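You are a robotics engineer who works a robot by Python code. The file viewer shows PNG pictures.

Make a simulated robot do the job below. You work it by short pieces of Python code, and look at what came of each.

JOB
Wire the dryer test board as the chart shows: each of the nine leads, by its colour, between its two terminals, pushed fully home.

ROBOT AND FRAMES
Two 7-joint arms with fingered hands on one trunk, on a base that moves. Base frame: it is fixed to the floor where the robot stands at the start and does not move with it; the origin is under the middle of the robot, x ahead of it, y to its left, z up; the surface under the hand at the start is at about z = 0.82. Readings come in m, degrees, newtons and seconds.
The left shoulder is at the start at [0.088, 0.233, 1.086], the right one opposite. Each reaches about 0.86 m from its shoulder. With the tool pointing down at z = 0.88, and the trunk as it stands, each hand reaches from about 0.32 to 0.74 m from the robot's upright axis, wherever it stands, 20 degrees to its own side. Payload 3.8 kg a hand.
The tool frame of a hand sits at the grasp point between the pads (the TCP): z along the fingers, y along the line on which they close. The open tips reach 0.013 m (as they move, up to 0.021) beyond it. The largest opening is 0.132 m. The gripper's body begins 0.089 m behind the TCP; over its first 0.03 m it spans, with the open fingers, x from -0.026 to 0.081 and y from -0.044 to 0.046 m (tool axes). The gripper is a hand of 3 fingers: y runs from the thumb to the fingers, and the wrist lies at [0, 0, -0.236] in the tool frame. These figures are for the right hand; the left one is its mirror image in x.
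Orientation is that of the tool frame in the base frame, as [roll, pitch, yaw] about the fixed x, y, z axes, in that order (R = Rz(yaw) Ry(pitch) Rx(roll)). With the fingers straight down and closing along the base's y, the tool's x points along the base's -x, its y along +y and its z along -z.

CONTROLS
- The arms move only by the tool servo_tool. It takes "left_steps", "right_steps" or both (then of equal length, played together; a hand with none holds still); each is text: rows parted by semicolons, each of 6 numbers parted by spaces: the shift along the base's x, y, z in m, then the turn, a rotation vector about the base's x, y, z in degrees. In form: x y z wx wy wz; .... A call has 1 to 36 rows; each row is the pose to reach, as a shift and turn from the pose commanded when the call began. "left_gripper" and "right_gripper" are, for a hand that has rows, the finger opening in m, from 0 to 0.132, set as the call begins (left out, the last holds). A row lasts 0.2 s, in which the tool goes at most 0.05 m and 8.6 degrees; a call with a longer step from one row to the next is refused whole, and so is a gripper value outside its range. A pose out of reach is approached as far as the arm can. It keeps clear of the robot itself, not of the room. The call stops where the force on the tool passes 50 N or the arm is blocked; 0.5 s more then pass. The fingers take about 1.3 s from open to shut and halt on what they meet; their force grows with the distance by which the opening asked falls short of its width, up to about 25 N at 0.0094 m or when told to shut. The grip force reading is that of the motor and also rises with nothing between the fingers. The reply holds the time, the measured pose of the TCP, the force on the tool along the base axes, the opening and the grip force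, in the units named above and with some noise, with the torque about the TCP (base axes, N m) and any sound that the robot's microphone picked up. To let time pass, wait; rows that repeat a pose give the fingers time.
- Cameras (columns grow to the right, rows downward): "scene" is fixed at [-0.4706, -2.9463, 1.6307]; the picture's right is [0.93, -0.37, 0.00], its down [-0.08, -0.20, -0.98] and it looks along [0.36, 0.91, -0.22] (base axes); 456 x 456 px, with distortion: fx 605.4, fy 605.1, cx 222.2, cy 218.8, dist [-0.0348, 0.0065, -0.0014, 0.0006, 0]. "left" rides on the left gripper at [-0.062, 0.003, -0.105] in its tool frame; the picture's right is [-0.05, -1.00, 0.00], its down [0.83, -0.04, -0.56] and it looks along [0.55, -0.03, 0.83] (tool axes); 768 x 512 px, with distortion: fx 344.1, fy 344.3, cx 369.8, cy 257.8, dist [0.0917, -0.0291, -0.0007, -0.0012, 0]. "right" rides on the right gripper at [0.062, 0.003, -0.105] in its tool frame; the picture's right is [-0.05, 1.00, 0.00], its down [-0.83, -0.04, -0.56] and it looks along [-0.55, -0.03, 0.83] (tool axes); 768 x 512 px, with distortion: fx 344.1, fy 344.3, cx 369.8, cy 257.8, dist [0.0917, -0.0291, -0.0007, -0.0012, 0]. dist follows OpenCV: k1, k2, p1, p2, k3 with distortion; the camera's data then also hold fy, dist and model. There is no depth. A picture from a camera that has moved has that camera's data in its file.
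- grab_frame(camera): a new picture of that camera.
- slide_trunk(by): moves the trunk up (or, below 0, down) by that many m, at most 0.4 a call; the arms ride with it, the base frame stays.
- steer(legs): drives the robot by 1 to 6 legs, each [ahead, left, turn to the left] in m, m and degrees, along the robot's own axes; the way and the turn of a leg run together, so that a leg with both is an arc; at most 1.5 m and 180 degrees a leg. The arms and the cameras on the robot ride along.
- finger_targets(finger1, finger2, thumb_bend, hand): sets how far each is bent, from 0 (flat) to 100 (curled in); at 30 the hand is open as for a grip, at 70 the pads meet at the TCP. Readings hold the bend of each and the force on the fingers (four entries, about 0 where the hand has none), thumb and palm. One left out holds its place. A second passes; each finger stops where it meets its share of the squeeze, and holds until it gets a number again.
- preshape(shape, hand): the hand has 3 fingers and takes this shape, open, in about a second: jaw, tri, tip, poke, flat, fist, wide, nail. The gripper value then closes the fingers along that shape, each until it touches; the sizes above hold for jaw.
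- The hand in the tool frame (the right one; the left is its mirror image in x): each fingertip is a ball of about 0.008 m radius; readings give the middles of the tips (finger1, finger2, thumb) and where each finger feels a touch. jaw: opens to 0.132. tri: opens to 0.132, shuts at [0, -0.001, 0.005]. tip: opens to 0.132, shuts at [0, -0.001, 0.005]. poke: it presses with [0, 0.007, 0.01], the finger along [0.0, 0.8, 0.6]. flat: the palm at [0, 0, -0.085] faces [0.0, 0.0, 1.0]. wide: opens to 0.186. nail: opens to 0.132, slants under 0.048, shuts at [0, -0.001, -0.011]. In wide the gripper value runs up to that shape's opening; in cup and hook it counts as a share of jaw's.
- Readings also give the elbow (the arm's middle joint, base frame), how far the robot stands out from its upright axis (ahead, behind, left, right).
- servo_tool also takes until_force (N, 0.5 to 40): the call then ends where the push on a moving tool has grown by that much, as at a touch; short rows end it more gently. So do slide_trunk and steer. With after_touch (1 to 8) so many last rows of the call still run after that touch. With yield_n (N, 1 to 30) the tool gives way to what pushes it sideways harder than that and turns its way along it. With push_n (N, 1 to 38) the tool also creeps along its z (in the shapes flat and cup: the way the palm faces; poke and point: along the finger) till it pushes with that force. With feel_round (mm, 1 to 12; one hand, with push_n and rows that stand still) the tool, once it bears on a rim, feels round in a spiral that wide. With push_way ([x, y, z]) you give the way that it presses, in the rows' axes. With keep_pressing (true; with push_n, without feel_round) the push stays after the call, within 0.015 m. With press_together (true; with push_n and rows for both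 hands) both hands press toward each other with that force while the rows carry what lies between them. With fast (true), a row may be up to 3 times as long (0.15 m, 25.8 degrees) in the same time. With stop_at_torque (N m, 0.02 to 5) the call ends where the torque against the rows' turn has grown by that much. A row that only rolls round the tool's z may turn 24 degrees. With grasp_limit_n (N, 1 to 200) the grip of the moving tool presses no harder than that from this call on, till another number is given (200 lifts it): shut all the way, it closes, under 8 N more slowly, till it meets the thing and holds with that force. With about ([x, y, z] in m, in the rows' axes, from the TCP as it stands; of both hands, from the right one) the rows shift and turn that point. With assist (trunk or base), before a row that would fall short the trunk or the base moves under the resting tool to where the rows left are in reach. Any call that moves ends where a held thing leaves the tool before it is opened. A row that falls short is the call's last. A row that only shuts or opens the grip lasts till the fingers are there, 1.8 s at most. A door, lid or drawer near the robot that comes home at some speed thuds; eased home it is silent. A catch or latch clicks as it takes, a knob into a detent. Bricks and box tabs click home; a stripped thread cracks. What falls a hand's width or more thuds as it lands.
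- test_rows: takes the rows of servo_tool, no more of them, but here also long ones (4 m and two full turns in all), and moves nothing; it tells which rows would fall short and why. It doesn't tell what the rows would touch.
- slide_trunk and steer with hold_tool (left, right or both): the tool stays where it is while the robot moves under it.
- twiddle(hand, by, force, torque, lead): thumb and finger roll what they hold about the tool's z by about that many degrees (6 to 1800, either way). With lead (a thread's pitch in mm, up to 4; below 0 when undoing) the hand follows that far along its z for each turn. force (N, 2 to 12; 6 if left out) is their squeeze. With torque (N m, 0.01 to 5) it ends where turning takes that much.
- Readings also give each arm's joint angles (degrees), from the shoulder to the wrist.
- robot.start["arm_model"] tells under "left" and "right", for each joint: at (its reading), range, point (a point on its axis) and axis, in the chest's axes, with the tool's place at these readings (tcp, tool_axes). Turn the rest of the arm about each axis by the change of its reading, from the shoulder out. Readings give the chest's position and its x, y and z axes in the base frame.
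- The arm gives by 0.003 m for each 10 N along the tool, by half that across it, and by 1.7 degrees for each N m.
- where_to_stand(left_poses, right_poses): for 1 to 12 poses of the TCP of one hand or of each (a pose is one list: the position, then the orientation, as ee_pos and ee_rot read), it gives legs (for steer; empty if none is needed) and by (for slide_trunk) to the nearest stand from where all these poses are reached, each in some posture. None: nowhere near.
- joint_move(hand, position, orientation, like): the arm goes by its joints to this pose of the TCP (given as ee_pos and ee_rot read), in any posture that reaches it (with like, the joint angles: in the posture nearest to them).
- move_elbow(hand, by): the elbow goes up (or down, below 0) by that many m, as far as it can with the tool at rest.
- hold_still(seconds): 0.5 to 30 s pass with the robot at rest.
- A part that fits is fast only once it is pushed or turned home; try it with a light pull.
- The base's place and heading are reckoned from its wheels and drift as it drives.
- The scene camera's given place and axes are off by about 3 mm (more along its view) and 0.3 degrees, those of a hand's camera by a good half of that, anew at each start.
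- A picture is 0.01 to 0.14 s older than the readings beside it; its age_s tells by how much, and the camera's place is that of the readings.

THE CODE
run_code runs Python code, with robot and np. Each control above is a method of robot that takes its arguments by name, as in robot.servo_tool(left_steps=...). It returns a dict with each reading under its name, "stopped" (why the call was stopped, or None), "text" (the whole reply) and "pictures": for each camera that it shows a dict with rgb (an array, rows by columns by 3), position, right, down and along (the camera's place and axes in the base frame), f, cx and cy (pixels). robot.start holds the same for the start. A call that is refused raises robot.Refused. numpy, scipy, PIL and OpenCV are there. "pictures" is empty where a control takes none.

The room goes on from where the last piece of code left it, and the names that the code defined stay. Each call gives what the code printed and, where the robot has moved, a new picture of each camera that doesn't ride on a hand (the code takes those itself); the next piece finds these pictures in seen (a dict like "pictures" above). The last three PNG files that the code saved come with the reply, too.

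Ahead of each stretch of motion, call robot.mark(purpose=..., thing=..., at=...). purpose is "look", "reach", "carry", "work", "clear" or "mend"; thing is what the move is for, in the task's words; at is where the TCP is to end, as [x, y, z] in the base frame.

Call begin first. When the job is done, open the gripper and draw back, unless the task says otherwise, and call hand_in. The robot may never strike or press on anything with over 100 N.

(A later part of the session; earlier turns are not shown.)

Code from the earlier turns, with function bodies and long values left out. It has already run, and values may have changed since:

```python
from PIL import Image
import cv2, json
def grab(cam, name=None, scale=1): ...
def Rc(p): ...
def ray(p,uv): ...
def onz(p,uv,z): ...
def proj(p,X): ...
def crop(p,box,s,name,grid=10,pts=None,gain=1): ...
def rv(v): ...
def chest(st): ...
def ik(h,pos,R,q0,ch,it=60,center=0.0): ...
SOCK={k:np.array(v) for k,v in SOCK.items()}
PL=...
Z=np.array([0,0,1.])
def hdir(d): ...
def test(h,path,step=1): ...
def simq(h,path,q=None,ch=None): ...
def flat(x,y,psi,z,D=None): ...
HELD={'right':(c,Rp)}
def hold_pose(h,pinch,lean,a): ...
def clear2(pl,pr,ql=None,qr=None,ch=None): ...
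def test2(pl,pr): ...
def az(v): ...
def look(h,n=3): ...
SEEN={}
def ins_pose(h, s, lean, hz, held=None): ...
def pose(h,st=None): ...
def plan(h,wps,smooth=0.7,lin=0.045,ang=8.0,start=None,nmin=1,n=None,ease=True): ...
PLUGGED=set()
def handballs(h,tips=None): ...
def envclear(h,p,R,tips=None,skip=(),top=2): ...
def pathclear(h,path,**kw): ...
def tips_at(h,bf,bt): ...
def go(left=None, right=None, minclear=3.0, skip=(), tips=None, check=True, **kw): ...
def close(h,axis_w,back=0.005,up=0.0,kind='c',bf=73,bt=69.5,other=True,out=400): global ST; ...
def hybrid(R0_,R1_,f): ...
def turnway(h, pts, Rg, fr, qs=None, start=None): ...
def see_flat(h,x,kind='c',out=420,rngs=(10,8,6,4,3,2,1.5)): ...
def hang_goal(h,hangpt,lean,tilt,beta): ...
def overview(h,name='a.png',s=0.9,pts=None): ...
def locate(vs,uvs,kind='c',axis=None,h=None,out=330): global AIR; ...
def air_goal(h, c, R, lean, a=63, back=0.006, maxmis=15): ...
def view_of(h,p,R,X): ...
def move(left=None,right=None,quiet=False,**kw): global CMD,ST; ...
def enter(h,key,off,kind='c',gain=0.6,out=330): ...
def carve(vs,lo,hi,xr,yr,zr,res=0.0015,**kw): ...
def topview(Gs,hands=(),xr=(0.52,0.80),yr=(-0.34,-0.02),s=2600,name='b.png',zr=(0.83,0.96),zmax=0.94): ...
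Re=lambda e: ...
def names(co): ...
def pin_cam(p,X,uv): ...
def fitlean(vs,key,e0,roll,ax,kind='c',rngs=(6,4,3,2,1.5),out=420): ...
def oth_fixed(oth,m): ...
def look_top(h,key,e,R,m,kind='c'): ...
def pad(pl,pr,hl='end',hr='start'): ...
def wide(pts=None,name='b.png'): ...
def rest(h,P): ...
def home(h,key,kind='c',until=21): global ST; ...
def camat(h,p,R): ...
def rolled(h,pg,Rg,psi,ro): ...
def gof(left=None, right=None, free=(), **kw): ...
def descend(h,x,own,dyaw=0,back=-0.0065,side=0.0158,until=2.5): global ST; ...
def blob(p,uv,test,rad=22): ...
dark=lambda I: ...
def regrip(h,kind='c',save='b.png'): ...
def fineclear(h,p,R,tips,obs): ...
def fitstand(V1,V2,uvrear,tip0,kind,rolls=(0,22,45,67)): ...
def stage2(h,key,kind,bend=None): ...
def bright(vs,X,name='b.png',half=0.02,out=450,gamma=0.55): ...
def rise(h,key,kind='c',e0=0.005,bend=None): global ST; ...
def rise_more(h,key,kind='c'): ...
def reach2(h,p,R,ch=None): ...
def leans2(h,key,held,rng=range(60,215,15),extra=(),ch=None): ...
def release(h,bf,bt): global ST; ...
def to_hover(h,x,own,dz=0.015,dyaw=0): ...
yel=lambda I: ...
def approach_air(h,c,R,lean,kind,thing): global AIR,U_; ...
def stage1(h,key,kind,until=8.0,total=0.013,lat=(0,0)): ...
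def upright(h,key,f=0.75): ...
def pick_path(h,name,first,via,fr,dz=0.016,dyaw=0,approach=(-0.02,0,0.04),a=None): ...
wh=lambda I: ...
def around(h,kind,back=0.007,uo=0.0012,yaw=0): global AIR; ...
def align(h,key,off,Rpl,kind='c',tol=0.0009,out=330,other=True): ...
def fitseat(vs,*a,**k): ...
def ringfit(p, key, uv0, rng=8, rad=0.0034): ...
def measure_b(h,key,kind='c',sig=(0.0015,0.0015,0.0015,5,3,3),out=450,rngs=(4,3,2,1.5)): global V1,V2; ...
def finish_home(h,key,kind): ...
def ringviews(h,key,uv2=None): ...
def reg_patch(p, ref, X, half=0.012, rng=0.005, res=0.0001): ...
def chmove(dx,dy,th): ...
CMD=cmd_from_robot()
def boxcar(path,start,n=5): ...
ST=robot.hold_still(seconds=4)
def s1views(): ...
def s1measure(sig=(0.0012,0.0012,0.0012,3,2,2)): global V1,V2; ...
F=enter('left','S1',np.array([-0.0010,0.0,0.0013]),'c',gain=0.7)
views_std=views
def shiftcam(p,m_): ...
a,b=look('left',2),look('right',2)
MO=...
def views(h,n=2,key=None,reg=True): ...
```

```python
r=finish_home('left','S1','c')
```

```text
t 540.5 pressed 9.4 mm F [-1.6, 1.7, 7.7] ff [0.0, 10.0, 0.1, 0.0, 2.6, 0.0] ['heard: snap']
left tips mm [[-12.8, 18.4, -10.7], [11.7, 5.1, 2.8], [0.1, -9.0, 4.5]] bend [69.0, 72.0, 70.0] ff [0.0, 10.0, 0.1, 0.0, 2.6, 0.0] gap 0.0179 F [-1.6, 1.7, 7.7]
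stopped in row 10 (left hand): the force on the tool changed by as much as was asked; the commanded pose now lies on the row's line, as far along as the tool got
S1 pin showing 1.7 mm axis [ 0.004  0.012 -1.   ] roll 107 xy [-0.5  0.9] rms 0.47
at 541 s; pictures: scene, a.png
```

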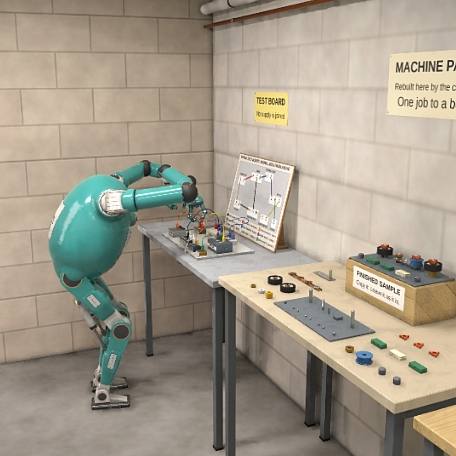

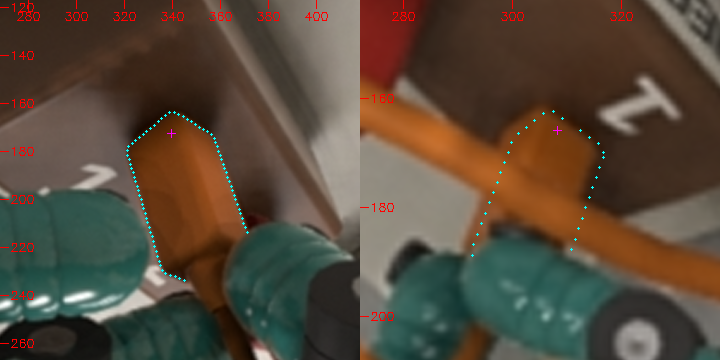

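```python
p0,Rq=pose('left');u=hdir(82)
robot.mark(purpose='clear',thing='orange lead',at=[float(v) for v in p0+0.03*u+0.025*Z])
release('left',64,66.5)
CV=[look('left',3),look('right',3)]
Image.fromarray(np.hstack([crop(p,(0,0,768,512),1.0,None,grid=100) for p in CV])).save('a.png')
views=views_std
p0,Rq=pose('left')
W,pg=pick_path('left','brnB',p0+0.035*u+0.016*Z,[[0.645,0.19,0.945],[0.735,0.23,0.93]],[0.35,0.8],dz=0.02,approach=(-0.02,0,0.035))
pl=plan('left',W,smooth=0.6,ang=8.3)
print(len(pl),simq('left',pl),pathclear('left',pl[1:]),clear2(pl,[pose('right')]*len(pl)).min());print(test('left',pl))
q=np.array(ST['left_joint angles'])
for p,R in pl:
    q,e,mg,P=ik('left',p,R,q,chest(ST),12,0.06);print(p.round(3),q.round(),P[5].round(3),round(mg),envclear('left',p,R,top=1))
```

```text
left tips mm [[-12.8, 18.4, -10.7], [12.0, 16.5, 5.1], [0.3, -15.7, 3.9]] bend [69.0, 64.0, 66.0] ff [0.0, 0.1, 0.1, 0.0, 0.1, 0.1] gap 0.024 F [-0.5, 0.0, -0.3]
17 {'q': array([ 102.,   71.,  -91.,   93., -149.,   59.,  -21.]), 'err': np.float64(0.0), 'margin': 15, 'endm': 15, 'dq': 8, 'elbow': array([0.43, 0.4 , 1.1 ])} (19.7, 'table', 'thnail', 15) 0.137
every row is in reach
left fingertips at the last pose, as now bent (base frame): [[0.813, 0.257, 0.882], [0.812, 0.266, 0.854], [0.817, 0.231, 0.851]]
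[0.61  0.119 0.905] [108.  85. -84. 103. -59.  54.  13.] [0.596 0.246 1.104] 41 [(10.6, 'plugS1', 'f2nail')]
[0.618 0.144 0.918] [110.  86. -83. 102. -63.  59.   9.] [0.596 0.255 1.126] 42 [(38.3, 'plugS1', 'f2nail')]
[0.626 0.157 0.926] [111.  87. -82. 103. -69.  62.   8.] [0.592 0.251 1.141] 41 [(54.9, 'plugS1', 'f2nail')]
[0.633 0.17  0.933] [112.  87. -82. 104. -74.  64.   6.] [0.587 0.246 1.152] 40 [(71.6, 'plugS1', 'f2nail')]
[0.641 0.183 0.94 ] [113.  87. -81. 106. -80.  66.   3.] [0.58  0.242 1.161] 38 [(88.7, 'plugS1', 'f2nail')]
[0.652 0.192 0.943] [114.  87. -81. 106. -86.  68.   1.] [0.578 0.235 1.163] 38 [(96.8, 'table', 'f2nail')]
[0.666 0.199 0.941] [114.  85. -81. 106. -92.  69.  -2.] [0.578 0.226 1.159] 38 [(94.8, 'table', 'f2nail')]
[0.681 0.206 0.939] [114.  84. -81. 106. -98.  70.  -5.] [0.579 0.217 1.152] 38 [(92.4, 'table', 'f2nail')]
[0.695 0.212 0.937] [ 113.   83.  -82.  106. -105.   70.   -8.] [0.579 0.209 1.143] 38 [(90.5, 'table', 'f2nail')]
[0.71  0.219 0.934] [ 113.   82.  -83.  107. -111.   70.  -11.] [0.579 0.204 1.131] 37 [(89.0, 'table', 'f2nail')]
[0.724 0.225 0.931] [ 112.   81.  -84.  107. -118.   70.  -14.] [0.579 0.2   1.116] 37 [(83.3, 'chart', 'thnail')]
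[0.741 0.231 0.925] [ 110.   80.  -86.  106. -126.   69.  -16.] [0.582 0.198 1.097] 38 [(73.3, 'chart', 'thnail')]
[0.761 0.235 0.914] [ 109.   78.  -88.  104. -134.   67.  -19.] [0.589 0.195 1.071] 30 [(58.7, 'chart', 'th')]
[0.784 0.239 0.899] [ 106.   75.  -90.  101. -142.   64.  -21.] [0.599 0.195 1.04 ] 22 [(44.5, 'chart', 'th')]
[0.803 0.242 0.876] [ 104.   72.  -91.   96. -147.   61.  -21.] [0.613 0.198 1.01 ] 17 [(31.2, 'chart', 'th')]
[0.811 0.244 0.863] [ 102.   71.  -91.   94. -149.   59.  -21.] [0.62  0.2   0.996] 15 [(23.4, 'table', 'thnail')]
[0.813 0.245 0.859] [ 102.   71.  -91.   93. -149.   59.  -21.] [0.623 0.2   0.992] 15 [(19.7, 'table', 'thnail')]
at 542 s; pictures: scene, a.png
```

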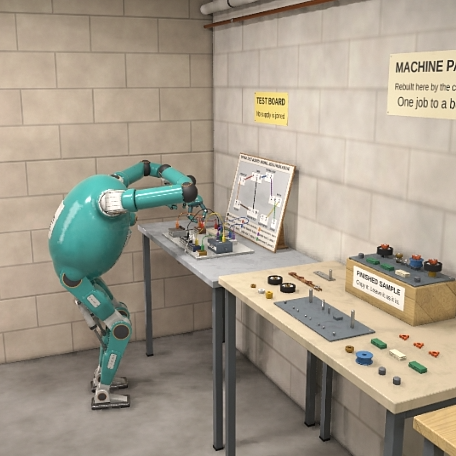

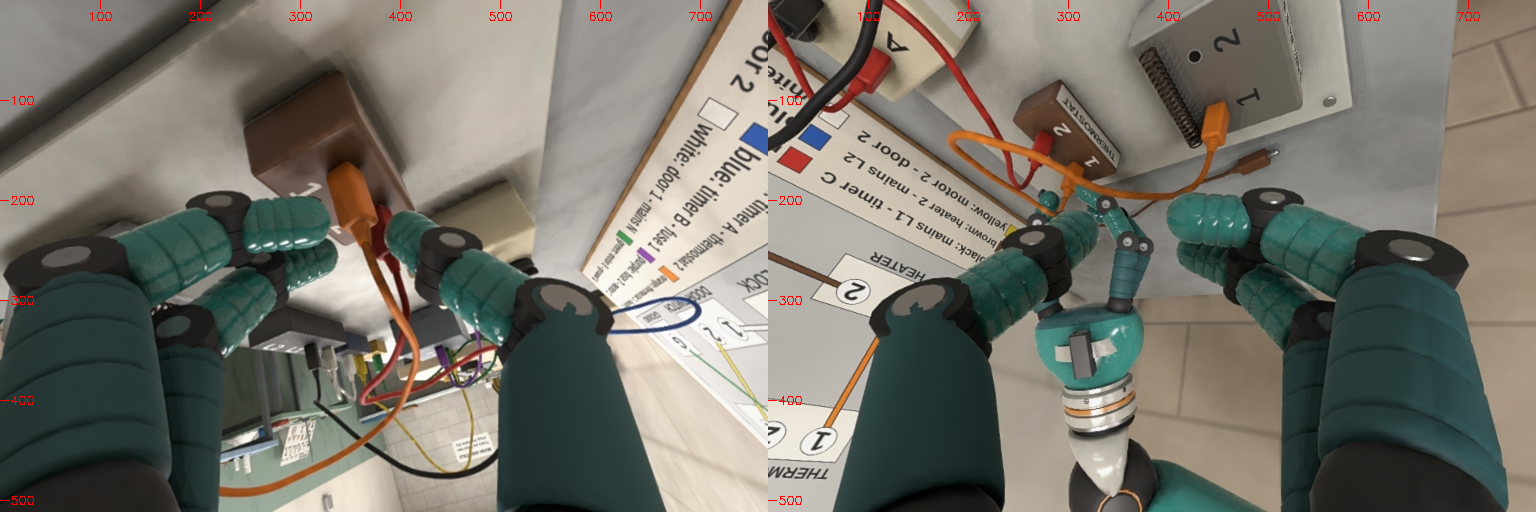

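```python
robot.mark(purpose='reach',thing='brown lead',at=[float(v) for v in pg])
gof(left=pl,free=('left',),minclear=2)
x,own=see_flat('left',np.array(PL['brnB']),'c')
a,b=overview('left','b.png');CV.append(b)
print(envclear('left',*pose('left'),top=3))
```

```text
t 546.0 left [0.8145 0.2453 0.8596] err [1.2 0.5 0.1] 0.3 deg F [-0.6, -0.3, -1.0] ff 0.1 0.0 q [ 109   70 -101   93 -148   56  -16]
plug [ 0.8174  0.2456 12.9355  0.8289] rms 0.43
balls in plug frame [array([ 0.1, 21.7, 26.2]), array([ -3.2, -12.3,  23.1])]
no sockets
[(19.7, 'table', 'thnail'), (24.9, 'chart', 'th'), (65.4, 'board', 'th')]
at 546 s; pictures: scene, a.png, b.png
```

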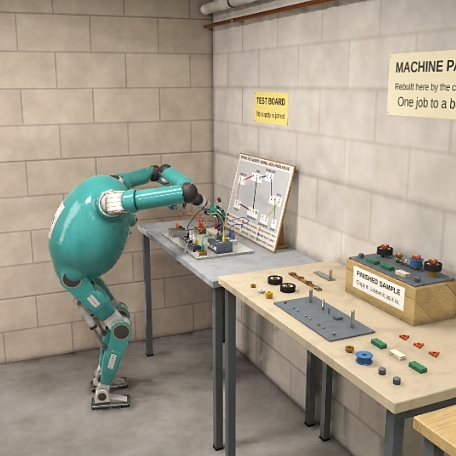

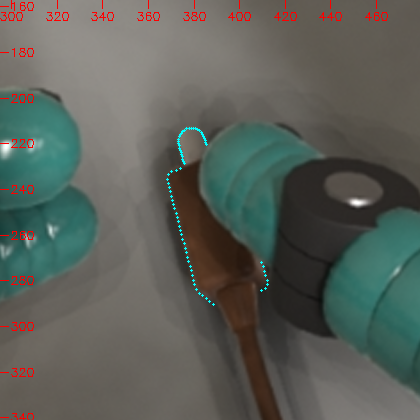

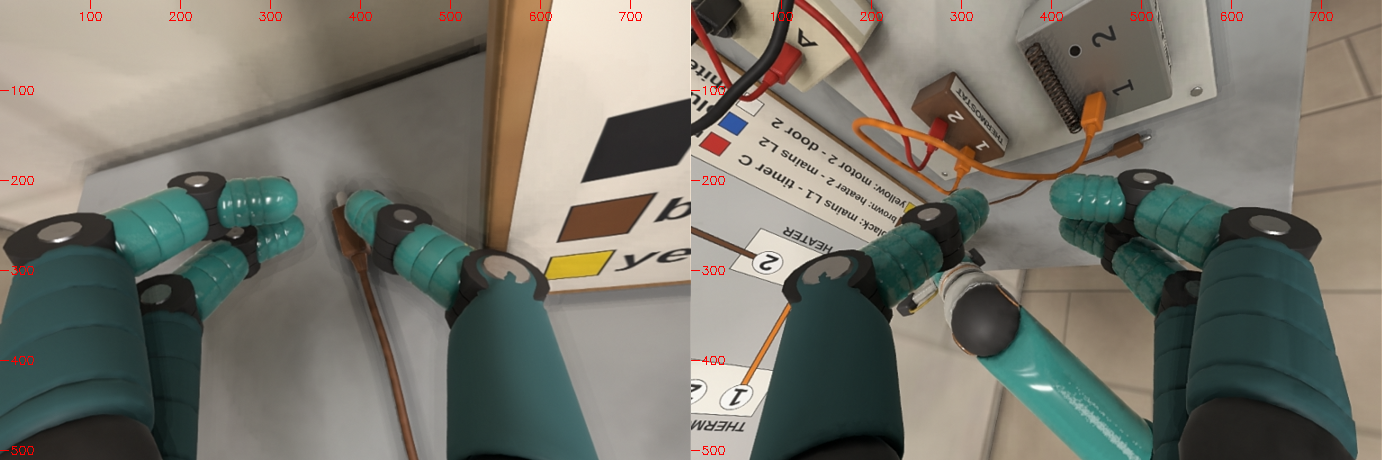

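```python
n_=np.array([-np.cos(np.radians(15)),0,np.sin(np.radians(15))]);P0=np.array([0.793-0.0325*(0.18+0.13),0.18,0.822])
Image.fromarray(crop(own,(500,0,768,360),2.2,None,grid=20)).save('a.png')
for uv in [(575,0),(562,100),(545,230),(768,310),(620,325)]:
    d=ray(own,np.array(uv,float));X=own['position']+d*((P0-own['position'])@n_/(d@n_));print(uv,X.round(3),onz(own,np.array(uv,float),0.822).round(3))
C,r_,nm=handballs('left',np.array(ST['left_fingertips']));p0,Rq=pose('left');Wb=p0+C@Rq.T
for w,rr,k in zip(Wb,r_,nm):
    if w[1]-rr<0.215 and w[0]+rr>0.74:print(k,w.round(3),round(rr,3),'y min %.3f'%(w[1]-rr),'to plane %.0f'%(((w-P0)@n_-rr)*1e3))
```

```text
(575, 0) [0.811 0.193 0.926] [0.931 0.156 0.822]
(562, 100) [0.807 0.193 0.913] [0.88  0.169 0.822]
(545, 230) [0.799 0.194 0.882] [0.823 0.184 0.822]
(768, 310) [0.786 0.138 0.832] [0.787 0.132 0.822]
(620, 325) [0.784 0.17  0.827] [0.785 0.169 0.822]
th [0.806 0.221 0.854] 0.01 y min 0.211 to plane -24
th [0.801 0.216 0.856] 0.012 y min 0.205 to plane -20
th [0.795 0.211 0.859] 0.012 y min 0.199 to plane -14
th [0.788 0.206 0.861] 0.013 y min 0.193 to plane -8
th [0.782 0.201 0.864] 0.014 y min 0.187 to plane -2
th [0.776 0.195 0.866] 0.014 y min 0.181 to plane 3
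th [0.767 0.197 0.874] 0.014 y min 0.182 to plane 14
th [0.758 0.198 0.882] 0.014 y min 0.184 to plane 25
th [0.75  0.199 0.889] 0.014 y min 0.185 to plane 36
palm [0.725 0.204 0.911] 0.03 y min 0.174 to plane 49
palm [0.711 0.201 0.921] 0.03 y min 0.171 to plane 65
palm [0.726 0.224 0.92 ] 0.03 y min 0.194 to plane 50
palm [0.712 0.221 0.929] 0.03 y min 0.191 to plane 66
palm [0.727 0.245 0.928] 0.03 y min 0.215 to plane 51
palm [0.713 0.241 0.938] 0.03 y min 0.211 to plane 67
cam [0.763 0.206 0.967] 0.021 y min 0.185 to plane 36
cam [0.736 0.208 0.959] 0.014 y min 0.194 to plane 67
at 546 s; pictures: a.png
```

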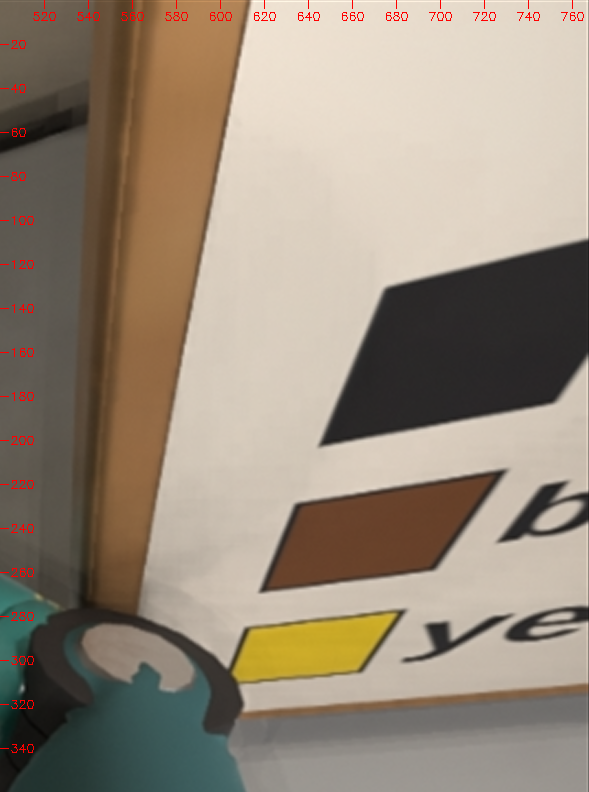

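```python
tp,TR=own['tool'];tipsL=np.array(ST['left_fingertips']);C,r_,nm=handballs('left',tipsL)
im=np.ascontiguousarray(own['rgb'].clip(0,255).astype(np.uint8))
for w,rr,k in zip(tp+C@TR.T,r_,nm):
    if k.startswith('th'):
        uv=proj(own,w);cv2.circle(im,(int(uv[0]),int(uv[1])),int(rr/((w-own['position'])@own['along'])*344),(255,255,0),1)
P0=np.array([0.785,0.18,0.822])
for z in np.arange(0.822,0.95,0.01):
    uv=proj(own,np.array([P0[0]+(z-0.822)*np.tan(np.radians(15)),0.195,z]));cv2.circle(im,(int(uv[0]),int(uv[1])),2,(255,0,0),-1)
Image.fromarray(im[0:450,330:768]).resize((876,900)).save('a.png')
def chartclear(p,R,tips=None):
    C,r_,nm=handballs('left',tipsL if tips is None else tips);Wb=p+C@R.T;dn=(Wb-P0)@n_;dy=Wb[:,1]-0.195
    d=np.hypot(np.maximum(dn,0),np.maximum(dy,0))+np.minimum(np.maximum(dn,dy),0)-r_;return round(d.min()*1e3,1)
print('now',chartclear(tp,TR))
c,R,_=flat(*x)
def final(dyaw,roll,pitch,back=-0.0068,side=0.016):
    T=rv([0,0,dyaw])@rv(R[:,0]*roll)@rv(R[:,1]*pitch)@TR;B=np.array([R.T@(T@t) for t in tipsL[1:]])
    p=c+R@np.array([back-B[:,0].mean(),-side-B[1,1],0]);low=(p+C@T.T)[:,2]-r_;i=low.argmin();p=p-Z*(low[i]-0.8225)
    return p,T,np.array([R.T@(p+T@t-c) for t in tipsL[1:]])*1e3,nm[i]
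for dy_,ro,pi in [(0,0,0),(-4,0,0),(-8,0,0),(0,-5,0),(-4,-5,0),(-6,-5,0),(-8,-5,0),(-6,-5,-5),(-6,-8,-5),(-4,-8,-8),(-10,-5,-5)]:
    p,T,B,k=final(dy_,ro,pi);q,e,mg,_=ik('left',p,T,ST['left_joint angles'],chest(ST),20,0.06)
    print((dy_,ro,pi),'chart',chartclear(p,T),k,B.round(1).tolist(),'margin %.0f'%mg)
```

```text
now 0.4
(0, 0, 0) chart -4.1 thnail [[-5.1, 18.0, 6.1], [-8.5, -16.0, 3.0]] margin 14
(-4, 0, 0) chart -1.1 thnail [[-4.0, 17.7, 6.1], [-9.6, -16.0, 3.0]] margin 13
(-8, 0, 0) chart 1.9 thnail [[-2.8, 17.2, 6.1], [-10.8, -16.0, 3.0]] margin 11
(0, -5, 0) chart -3.0 thnail [[-5.1, 18.1, 3.0], [-8.5, -16.0, 2.9]] margin 12
(-4, -5, 0) chart -0.1 thnail [[-4.0, 17.8, 3.0], [-9.6, -16.0, 2.9]] margin 11
(-6, -5, 0) chart 1.4 thnail [[-3.4, 17.6, 3.0], [-10.2, -16.0, 2.9]] margin 11
(-8, -5, 0) chart 2.9 thnail [[-2.8, 17.3, 3.0], [-10.8, -16.0, 2.9]] margin 10
(-6, -5, -5) chart 1.0 thnail [[-3.5, 17.6, 2.7], [-10.1, -16.0, 2.3]] margin 1
(-6, -8, -5) chart 1.7 f2 [[-3.5, 17.6, 1.9], [-10.1, -16.0, 3.3]] margin 0
(-4, -8, -8) chart -0.2 f2 [[-4.2, 17.9, 1.9], [-9.4, -16.0, 3.1]] margin 0
(-10, -5, -5) chart 4.1 thnail [[-2.3, 17.1, 2.7], [-11.3, -16.0, 2.3]] margin 0
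at 546 s; pictures: a.png
```

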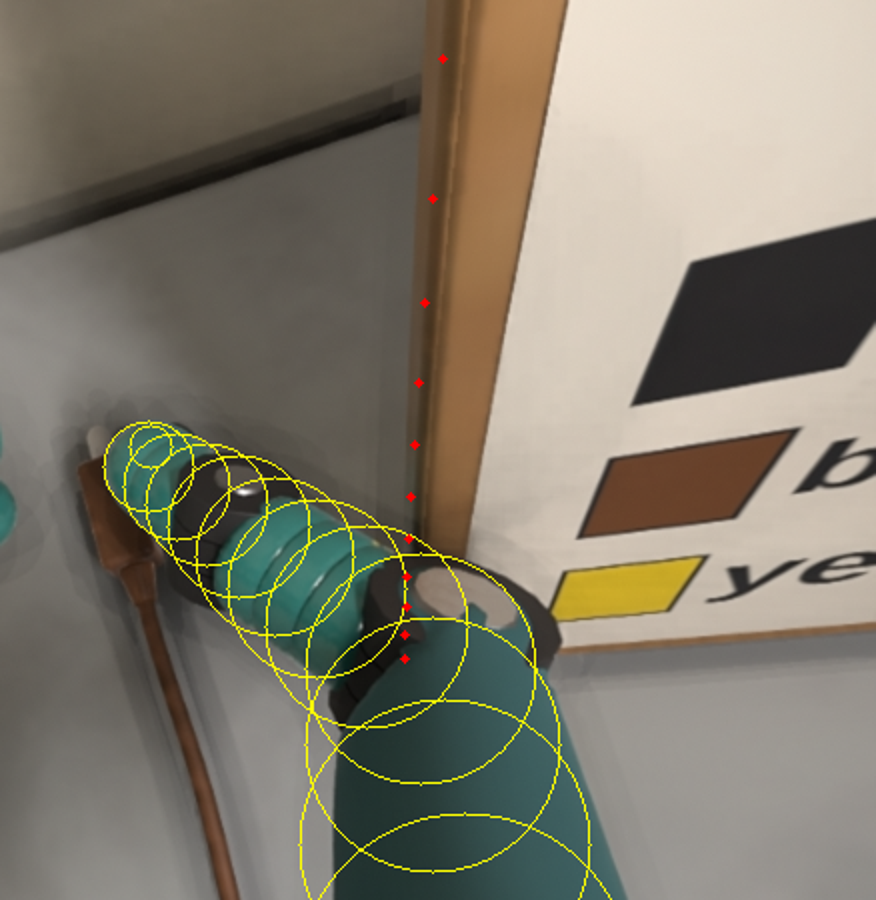

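```python
pF,TF,B,k=final(-5,-4,0,back=-0.0070,side=0.0152);print(B.round(1),k,chartclear(pF,TF))
p0,Rq=pose('left');dR=TF@TR.T;dp=pF-tp;gap=-dp[2];print(dp,gap)
zs=[0.001,0.004]
while zs[-1]<gap+0.005: zs.append(zs[-1]+(0.0045 if zs[-1]<gap-0.0075 else 0.0016))
path=[]
for i,z in enumerate(zs):
    f=0.55 if i==0 else 1;path.append((p0+np.r_[dp[:2]*f,-z],hybrid(Rq,dR@Rq,f)))
print([chartclear(p-p0+tp,R_@Rq.T@TR) for p,R_ in path],simq('left',path))
r=move(left=path,until_force=2.5,quiet=True)
if r['stopped']:CMD['left']=(np.r_[path[-1][0][:2],CMD['left'][0][2]],path[-1][1])
print('down %.1f'%((p0[2]-CMD['left'][0][2])*1e3),'F',r['left_force'],r['left_ft_torque'],'ff',r['left_finger forces'],'touch',r.get('left_touch'))
x,own=see_flat('left',x,'c',rngs=(6,4,3,2,1.5));Image.fromarray(own['rgb'].clip(0,255).astype(np.uint8)).save('b.png')
```

```text
[[ -3.9  18.5   3.6]
 [-10.1 -15.2   2.9]] thnail 1.3
[-0.0049 -0.0037 -0.0212] 0.021178868913044546
[np.float64(2.5), np.float64(4.3), np.float64(3.5), np.float64(2.6), np.float64(1.9), np.float64(1.6), np.float64(1.3), np.float64(1.1), np.float64(0.9), np.float64(0.6), np.float64(0.4)] {'q': array([  94.,   73.,  -85.,   94., -154.,   52.,  -20.]), 'err': np.float64(0.0), 'margin': 10, 'endm': 10, 'dq': 3, 'elbow': array([0.42, 0.42, 1.08])}
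down 21.9 F [0.3, 0.5, 1.8] [-0.01, -0.02, 0.02] ff [0.0, 0.1, 0.0, 0.1, 2.3, 0.0] touch [None, None, [0.0048, -0.0178, 0.0149]]
plug [ 0.8157  0.2456 13.6137  0.8287] rms 0.37
balls in plug frame [array([-3.9, 18.3,  3.6]), array([-10.5, -15.4,   2.9])]
at 549 s; pictures: scene, a.png, b.png
```

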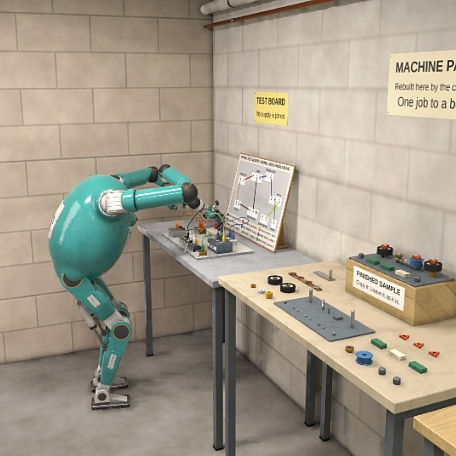

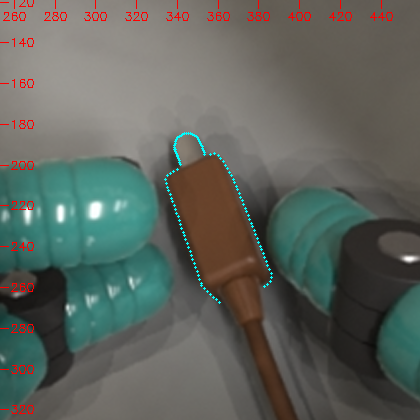

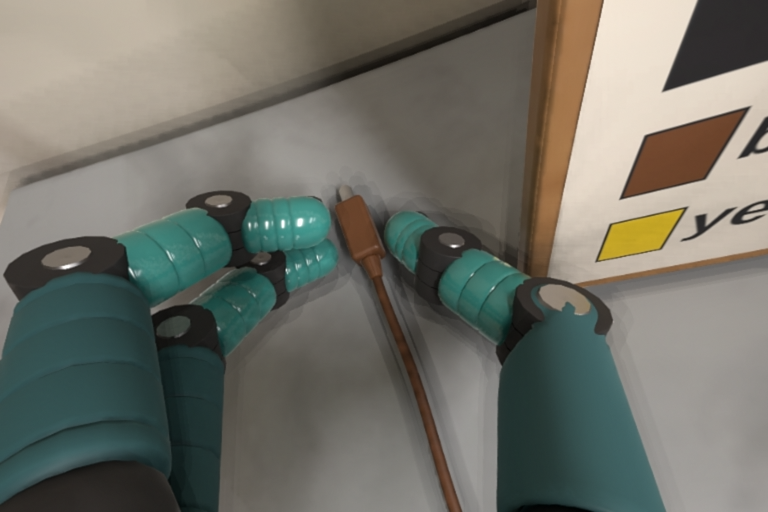

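```python
close('left',hdir(x[2]-5),back=0.007,up=0.003,kind='c',other=False,bt=70)
print(HELD['left'][0].round(4),HELD['left'][1][:,0].round(3))
```

```text
left tips mm [[-12.8, 18.4, -10.7], [11.6, 10.4, 4.7], [-0.3, -11.3, 3.7]] bend [69.0, 69.0, 67.0] ff [0.1, 8.3, 0.0, 0.1, 8.0, 0.0] gap 0.0193 F [0.1, -0.6, 0.3]
no sockets
left held: d [ 1.3 -1.7 -0.1] [-9.5  0.1 -4.9] rms 0.38 balls [[-9.5, 12.6, 5.3], [-7.4, -11.7, 1.2]] axis [0.999 0.04  0.018]
finger clearance ([10.6, 13.8, 11.7], 72)
[ 0.0028 -0.0012  0.0127] [-0.554  0.169  0.815]
at 550 s; pictures: scene, a.png
```

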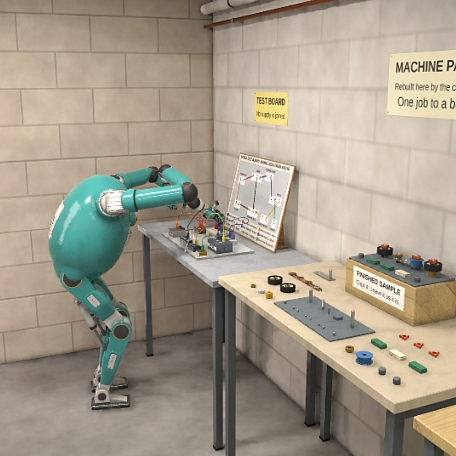

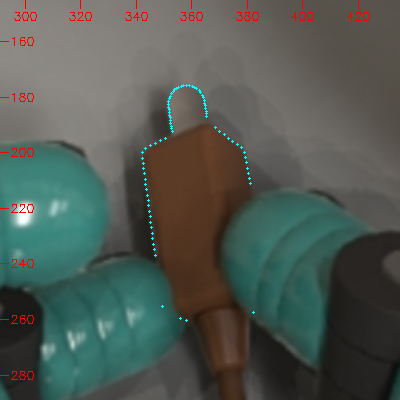

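```python
def polyfit3(pa,A,pb,B,step=3):
    # two hand-traced polylines -> 3D by monotone epipolar matching
    def dens(P):
        P=np.array(P,float);s=np.r_[0,np.cumsum(np.linalg.norm(np.diff(P,axis=0),axis=1))];t=np.arange(0,s[-1],step);return np.c_[np.interp(t,s,P[:,0]),np.interp(t,s,P[:,1])]
    A,B=dens(A),dens(B);ra=np.array([ray(pa,u_) for u_ in A]);rb=np.array([ray(pb,u_) for u_ in B]);b_=pb['position']-pa['position']
    out=[]
    for a_ in ra:
        cr=np.cross(a_,rb);dist=np.abs(cr@b_)/np.linalg.norm(cr,axis=1)
        for j in range(1,len(rb)-1):
            if dist[j]<0.002 and dist[j]<=dist[j-1] and dist[j]<dist[j+1]:
                t=np.linalg.lstsq(np.c_[a_,-rb[j]],b_,rcond=None)[0];out.append(pa['position']+t[0]*a_)
    return np.array(out)
Go=carve(CV[:2],8,20,(0.43,0.70),(-0.08,0.14),(0.89,1.06),res=0.002,smin=150,vmin=90)
Gr=carve(CV[:2],172,5,(0.50,0.70),(-0.12,0.10),(0.89,1.06),res=0.002,smin=140,vmin=60)
print(len(Go),len(Gr));topview([Go,Gr],xr=(0.41,0.72),yr=(-0.2,0.16),zr=(0.89,1.05),s=2200,name='a.png')
sc=grab('scene');S_=np.mean([robot.grab_frame(camera='scene')['pictures']['scene']['rgb'].astype(float) for i in range(4)],0);sc['rgb']=S_
Image.fromarray(crop(sc,(165,190,255,265),10,None,grid=10)).save('b.png')
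```

```text
679 569
at 550 s; pictures: a.png, scene.png, b.png
```

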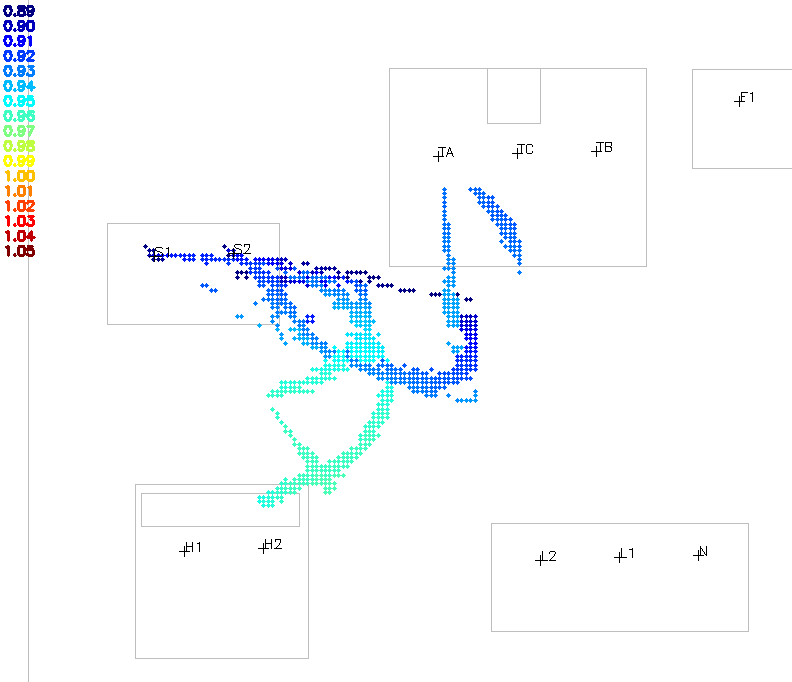

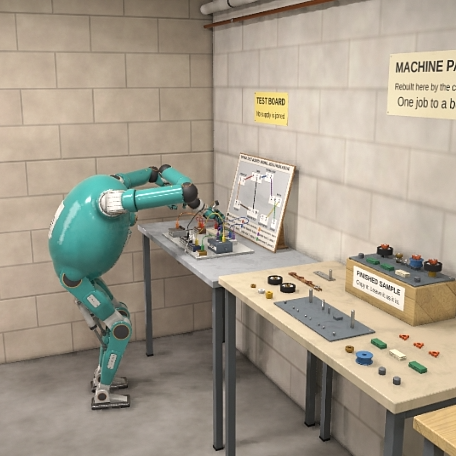

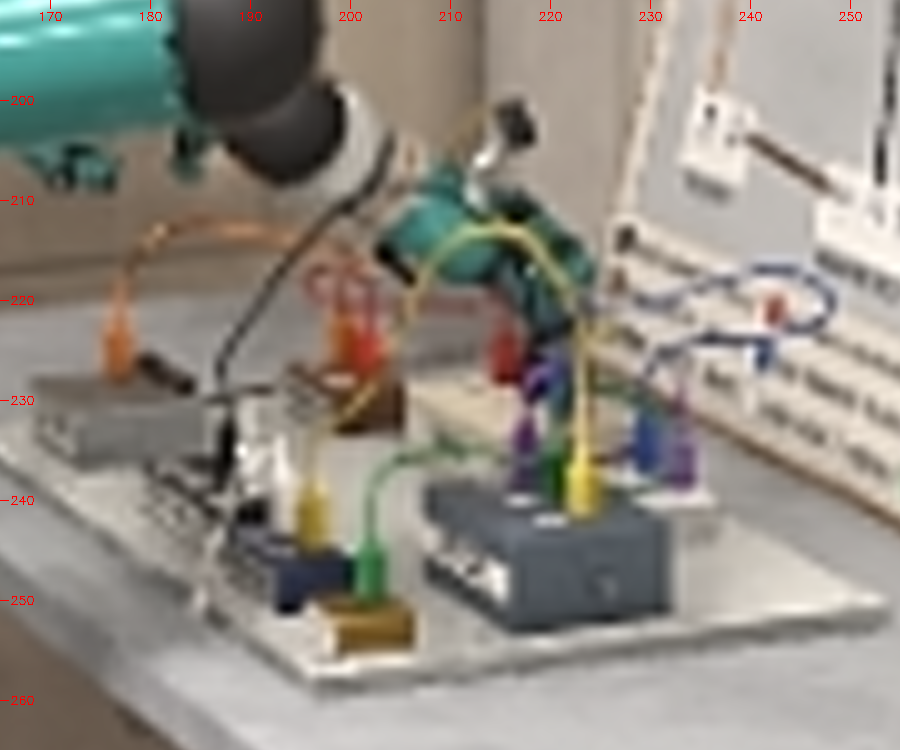

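```python
def spl(P,st=0.004):
    from scipy.interpolate import splprep,splev
    P=np.array(P,float);tck,_=splprep(P.T,s=0,k=min(3,len(P)-1));n=int(np.linalg.norm(np.diff(P,axis=0),axis=1).sum()/st);return np.array(splev(np.linspace(0,1,n),tck)).T
CB={'orange':spl([[0.4697,0.0764,0.90],[0.472,0.073,0.925],[0.48,0.06,0.947],[0.492,0.04,0.957],[0.51,0.01,0.962],[0.545,-0.017,0.96],[0.57,-0.005,0.945],[0.595,0.03,0.928],[0.603,0.07,0.915],[0.6037,0.089,0.895]]),
    'black':spl([[0.4664,-0.1215,0.892],[0.469,-0.121,0.915],[0.49,-0.118,0.955],[0.53,-0.11,0.995],[0.58,-0.10,1.01],[0.63,-0.085,0.97],[0.65,-0.076,0.91]])}
Rv=look('right',2)
Image.fromarray(np.hstack([crop(sc,(165,190,255,265),6.8,None,grid=10,pts=proj(sc,np.vstack(list(CB.values()))[::3])),crop(Rv,(0,0,768,512),510/512,None,grid=100,pts=proj(Rv,np.vstack(list(CB.values()))[::3]))[:510]])).save('a.png')
def cabd(h,p,R,tips=None):
    C,r_,nm=handballs(h,tips);Wb=p+C@R.T;o={}
    for k,P in CB.items():
        d=np.linalg.norm(Wb[:,None]-P[None],axis=2).min(1)-r_-0.002;o[k]=(round(d.min()*1e3),nm[d.argmin()])
    return o
PLUGGED.update(['H1','S1'])
for l in range(-90,-215,-15):
    p,R=ins_pose('right',SOCK['H2'],l,-0.0055,HELD['right']);b=reach2('right',p,R)
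    ob={'H1':(*SOCK['H1'][:2],0.0075,0.893)}
    print('H2',l,'margin',None if b is None else round(b[0]),[x for x in envclear('right',p,R,tips_at('right',70,69),top=4) if x[1]=='coil'],fineclear('right',p,R,tips_at('right',70,69),ob),'open',fineclear('right',p,R,tips_at('right',65,62),ob),cabd('right',p,R))
for l in range(60,150,15):
    p,R=ins_pose('left',SOCK['L2'],l,-0.0055,HELD['left']);b=reach2('left',p,R)
    print('L2',l,'margin',None if b is None else (round(b[0]),b[1].round()),envclear('left',p,R,top=2),cabd('left',p,R))
```

```text
H2 -90 margin 36 [(-0.4, 'coil', 'thnail')] {'H1': (21.3, 'f2')} open {'H1': (23.3, 'th')} {'orange': (-12, 'th'), 'black': (26, 'cam')}
H2 -105 margin 29 [(-0.4, 'coil', 'thnail')] {'H1': (18.4, 'f2')} open {'H1': (22.9, 'f2')} {'orange': (-7, 'th'), 'black': (27, 'cam')}
H2 -120 margin 25 [(-0.4, 'coil', 'thnail')] {'H1': (15.5, 'f2')} open {'H1': (18.2, 'f2')} {'orange': (0, 'th'), 'black': (44, 'cam')}
H2 -135 margin 22 [(-0.4, 'coil', 'thnail')] {'H1': (12.8, 'f2')} open {'H1': (13.2, 'f2')} {'orange': (8, 'th'), 'black': (69, 'cam')}
H2 -150 margin 22 [(-0.1, 'coil', 'thnail')] {'H1': (10.3, 'f2')} open {'H1': (8.4, 'f2')} {'orange': (16, 'th'), 'black': (96, 'cam')}
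H2 -165 margin 24 [(1.2, 'coil', 'thnail')] {'H1': (6.6, 'f2')} open {'H1': (3.8, 'f2')} {'orange': (11, 'f2'), 'black': (99, 'th')}
H2 -180 margin 28 [(2.7, 'coil', 'f2nail')] {'H1': (2.2, 'f2')} open {'H1': (-2.1, 'f2')} {'orange': (3, 'f2'), 'black': (100, 'th')}
H2 -195 margin 28 [(0.2, 'coil', 'f2nail')] {'H1': (-0.9, 'f2')} open {'H1': (-7.1, 'f2')} {'orange': (-5, 'f2'), 'black': (105, 'th')}
H2 -210 margin 25 [(-1.1, 'coil', 'f2nail')] {'H1': (-1.9, 'f2')} open {'H1': (-7.4, 'f2')} {'orange': (-11, 'f2'), 'black': (113, 'th')}
L2 60 margin (37, array([101.,  56., -69., 107., -69.,  63.,  30.])) [(13.7, 'mains', 'thnail'), (18.6, 'plugL1', 'thnail')] {'orange': (-2, 'palm'), 'black': (27, 'th')}
L2 75 margin (28, array([101.,  60., -70., 116., -79.,  55.,  52.])) [(13.7, 'mains', 'thnail'), (21.5, 'plugL1', 'thnail')] {'orange': (-12, 'cam'), 'black': (30, 'th')}
L2 90 margin (20, array([  86.,   54.,  -52.,  124., -100.,   68.,   77.])) [(13.7, 'mains', 'thnail'), (21.5, 'plugL1', 'f2nail')] {'orange': (-1, 'cam'), 'black': (30, 'f2')}
L2 105 margin (14, array([  87.,   54.,  -54.,  130., -112.,   70.,  100.])) [(13.7, 'mains', 'thnail'), (17.6, 'plugL1', 'f2nail')] {'orange': (18, 'cam'), 'black': (26, 'f2')}
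L2 120 margin (9, array([  90.,   50.,  -57.,  135., -123.,   79.,  123.])) [(13.7, 'mains', 'thnail'), (13.9, 'plugL1', 'f2nail')] {'orange': (35, 'palm'), 'black': (23, 'f2')}
L2 135 margin (8, array([  94.,   44.,  -61.,  136., -129.,   90.,  143.])) [(11.0, 'plugL1', 'f2nail'), (13.7, 'mains', 'thnail')] {'orange': (51, 'th'), 'black': (19, 'f2')}
at 550 s; pictures: a.png
```

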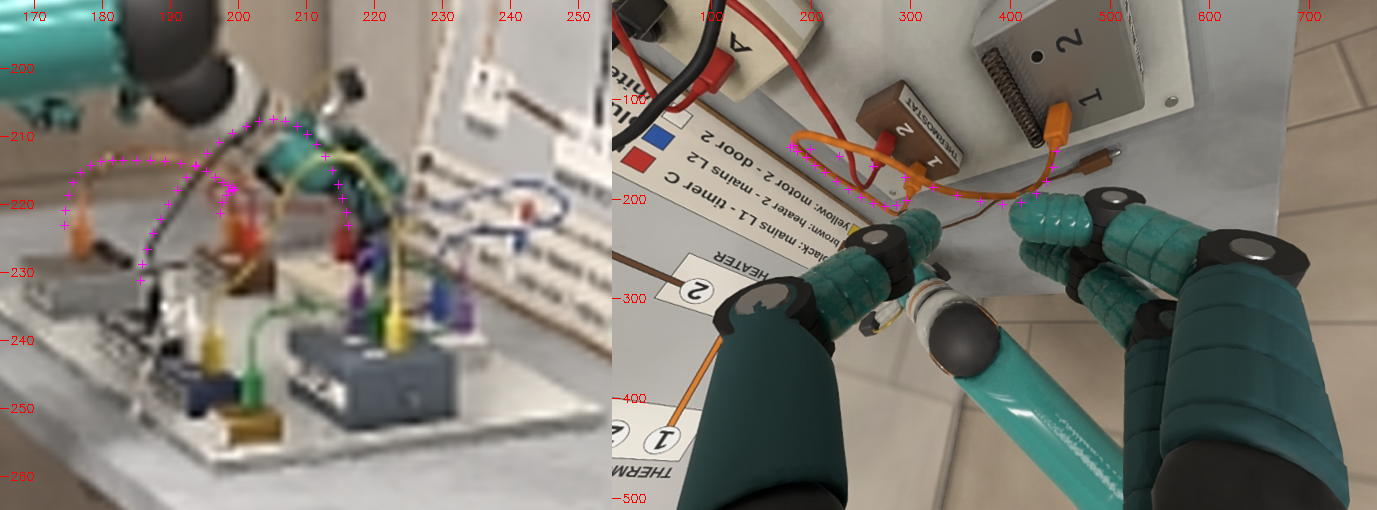

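```python
HP=np.array([0.515,0.222,0.904]);pH,RH=hang_goal('left',HP,125,19,14);pH[2]=1.177;print(pH)
p0,Rq=pose('left')
W=turnway('left',[p0+[-0.012,0.010,0.022],[0.74,0.278,0.93],[0.64,0.285,1.01],[pH[0]+0.015,pH[1]+0.003,1.062],[pH[0],pH[1],1.095]],RH,[0,0.25,0.65,0.95,1])
pl=plan('left',W,smooth=0.6,lin=0.042,ang=8.3,ease=False)
pl=[(p0+[-0.004,0.004,0.008],Rq)]+pl+[(np.r_[pH[:2],z],RH) for z in (1.111,1.124,1.137,1.15,1.162,1.172,1.177)]
ps,Rs=hold_pose('right',[0.49,0.13,0.995],-125,62)
pr=plan('right',[(pose('right')[0]*0.5+ps*0.5+[0,0,0.012],hybrid(pose('right')[1],Rs,0.5)),(ps,Rs)],n=8)
pl,pr=pad(pl,pr,'end','start')
print(len(pl),simq('left',pl),[chartclear(p,R,np.array(ST['left_fingertips'])) for p,R in pl[:5]],simq('right',pr),clear2(pl,pr).min(),min(cabd('right',p,R)['orange'] for p,R in pr));print(test2(pl,pr))
```

```text
[0.5327 0.276  1.177 ]
25 {'q': array([115., 107., -43., 108., -65.,  97.,  65.]), 'err': np.float64(0.0), 'margin': 11, 'endm': 18, 'dq': 7, 'elbow': array([0.27, 0.51, 1.2 ])} [np.float64(9.6), np.float64(27.7), np.float64(40.2), np.float64(52.1), np.float64(64.5)] {'q': array([126.,  29., -68., 101.,  86., -74., -79.]), 'err': np.float64(0.0), 'margin': 22, 'endm': 41, 'dq': 4, 'elbow': array([ 0.41, -0.26,  1.17])} 0.16 (22, 'thnail')
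every row is in reach
at 550 s; pictures: scene
```

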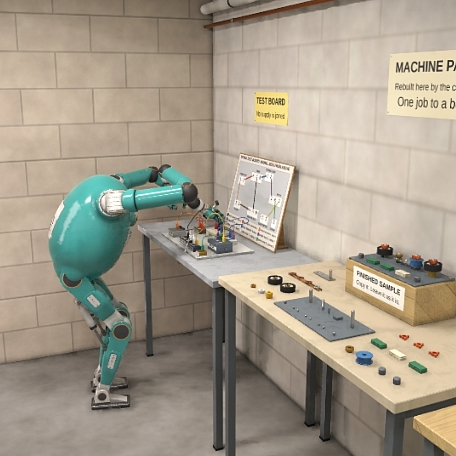

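```python
robot.mark(purpose='carry',thing='brown lead',at=[float(v) for v in pH])
go(pl,pr,skip=('table',))
ST=robot.hold_still(seconds=3.5)
own,oth=overview('right',pts=HP)
```

```text
t 555.4 left [0.5336 0.2768 1.1748] err [ 0.9  0.8 -2.2] 0.5 deg F [-0.3, 0.2, 0.6] ff 8.6 8.4 q [133 108 -63 108 -65  95  64]
t 555.4 right [0.4905 0.125  0.9949] err [ 2.7  2.1 -1.8] 0.1 deg F [0.0, 0.2, -0.5] ff 0.0 0.1 q [120  26 -61 100  81 -80 -80]
no sockets
no sockets
at 559 s; pictures: scene, a.png
```

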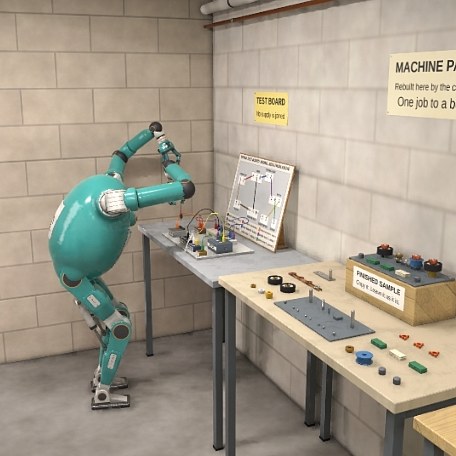

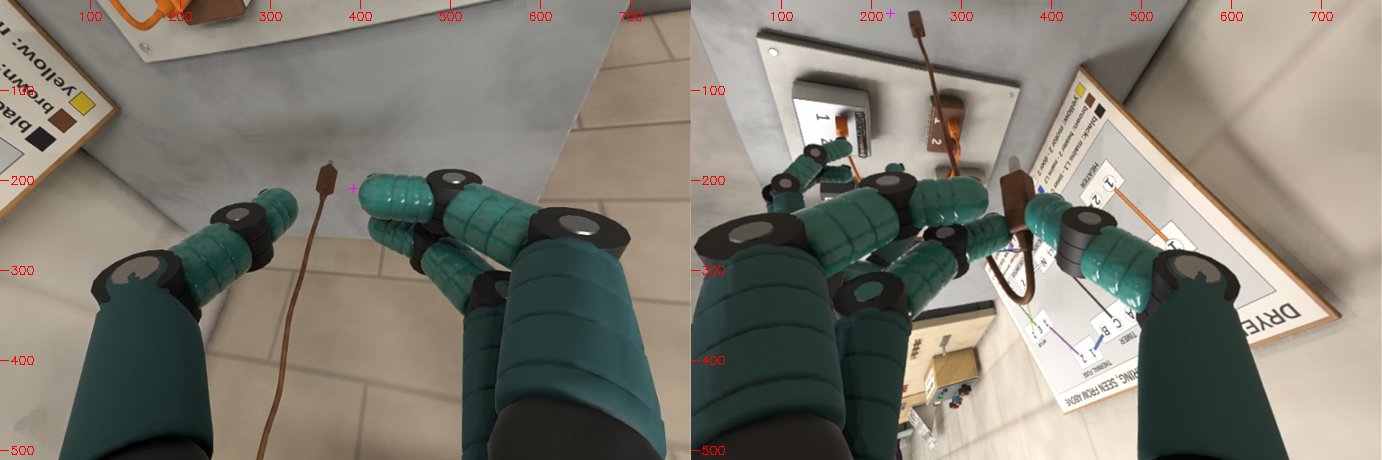

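```python
own,oth=views('right',2)
brn=lambda I:(I[...,0]-I[...,2]>22)&(I[...,0]<150)
uv1=blob(own,(363,199),brn);uv2=blob(oth,(251,27),brn);print(uv1,uv2)
c,R=locate([own,oth],[uv1,uv2],'c')
for l in (-95,-110,-125,-140):
    g_=air_goal('right',c,R,l);print(l,az(g_[2]),ik('right',g_[0],g_[1],ST['right_joint angles'],chest(ST),30,0.1)[1:3],cabd('right',g_[0]+0.032*g_[2]+0.012*Z,g_[1]))
```

```text
no sockets
no sockets
[362.4187 200.2879] [250.3992  27.8255]
tri [0.5383 0.2175 0.8999] [-0.4  0.  -0.3 -0.2]
plug [0.5383 0.218  0.8988] axis [ 0.043  0.015 -0.999] faces [(22, 0.37), (22, 0.4), (21, 0.4)]
-95 -82.76526319687751 (np.float64(2.193345580302743e-06), np.float64(11.668698457882869)) {'orange': (49, 'cam'), 'black': (155, 'cam')}
-110 -82.76526319687751 (np.float64(2.193345580302743e-06), np.float64(11.668698457882869)) {'orange': (49, 'cam'), 'black': (155, 'cam')}
-125 -142.76087848253766 (np.float64(5.667780923911892e-08), np.float64(32.122238056732364)) {'orange': (35, 'cam'), 'black': (200, 'cam')}
-140 -142.76087848253766 (np.float64(5.667780923911892e-08), np.float64(32.122238056732364)) {'orange': (35, 'cam'), 'black': (200, 'cam')}
at 559 s; pictures: a.png
```

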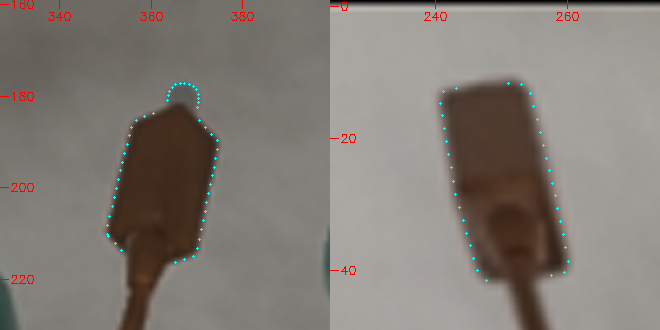

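```python
own,oth=approach_air('right',c,R,-153,'c','brown lead')
```

```text
-152.99519100598397 {'q': array([121.,   8., -74.,  80.,  68., -71., -57.]), 'err': np.float64(0.0), 'margin': 31, 'endm': 31, 'dq': 9, 'elbow': array([ 0.4 , -0.16,  1.11])} 0.098 [(62.8, 'plugH1', 'cam'), (67.4, 'table', 'f2nail')]
t 561.0 right [0.5062 0.199  0.9132] err [ 1.1  0.7 -1.4] 0.4 deg F [-0.1, -0.4, 0.1] ff 0.0 0.1 q [118  10 -70  89  64 -78 -53]
no sockets
no sockets
free plug [0.5376 0.2184 0.898 ] moved [-0.6  0.3 -0.9] [-0.4  0.1 -0.1] rms 0.42
pinch - plug centre (along, n, u) mm [-17.6   1.   32.1]
at 561 s; pictures: scene, a.png
```

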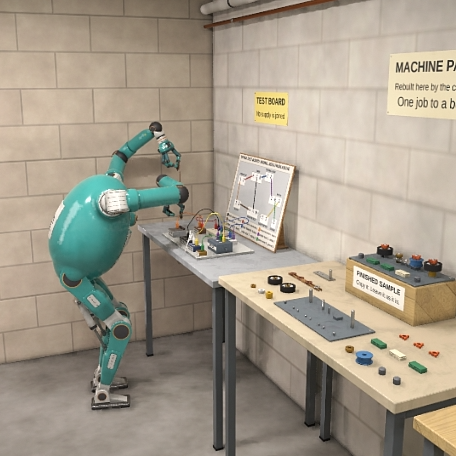

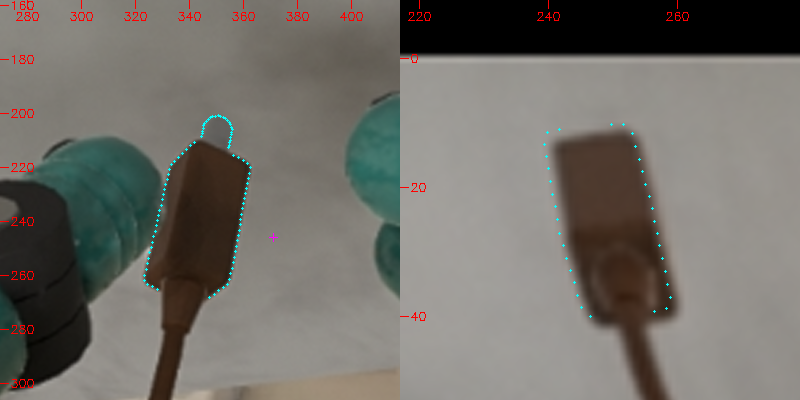

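```python
own,oth=around('right','c',back=0.009,uo=0.002)
```

```text
[ 0.0269  0.0125 -0.0073]
t 562.3 right [0.533  0.2126 0.9063] err [ 1.   1.8 -1. ] 0.4 deg F [-0.2, 0.5, -0.8] ff 0.0 0.0 q [119   7 -71  80  64 -75 -58]
no sockets
no sockets
watching camera shifted [1.7 0.5 0.1] score 0.53 50
free plug [0.5392 0.2187 0.898 ] moved [1.6 0.3 0. ] [0.5 0.2 0.1] rms 0.37
pinch - plug centre (along, n, u) mm [-9.7  0.6  2.2]
at 562 s; pictures: scene, a.png
```

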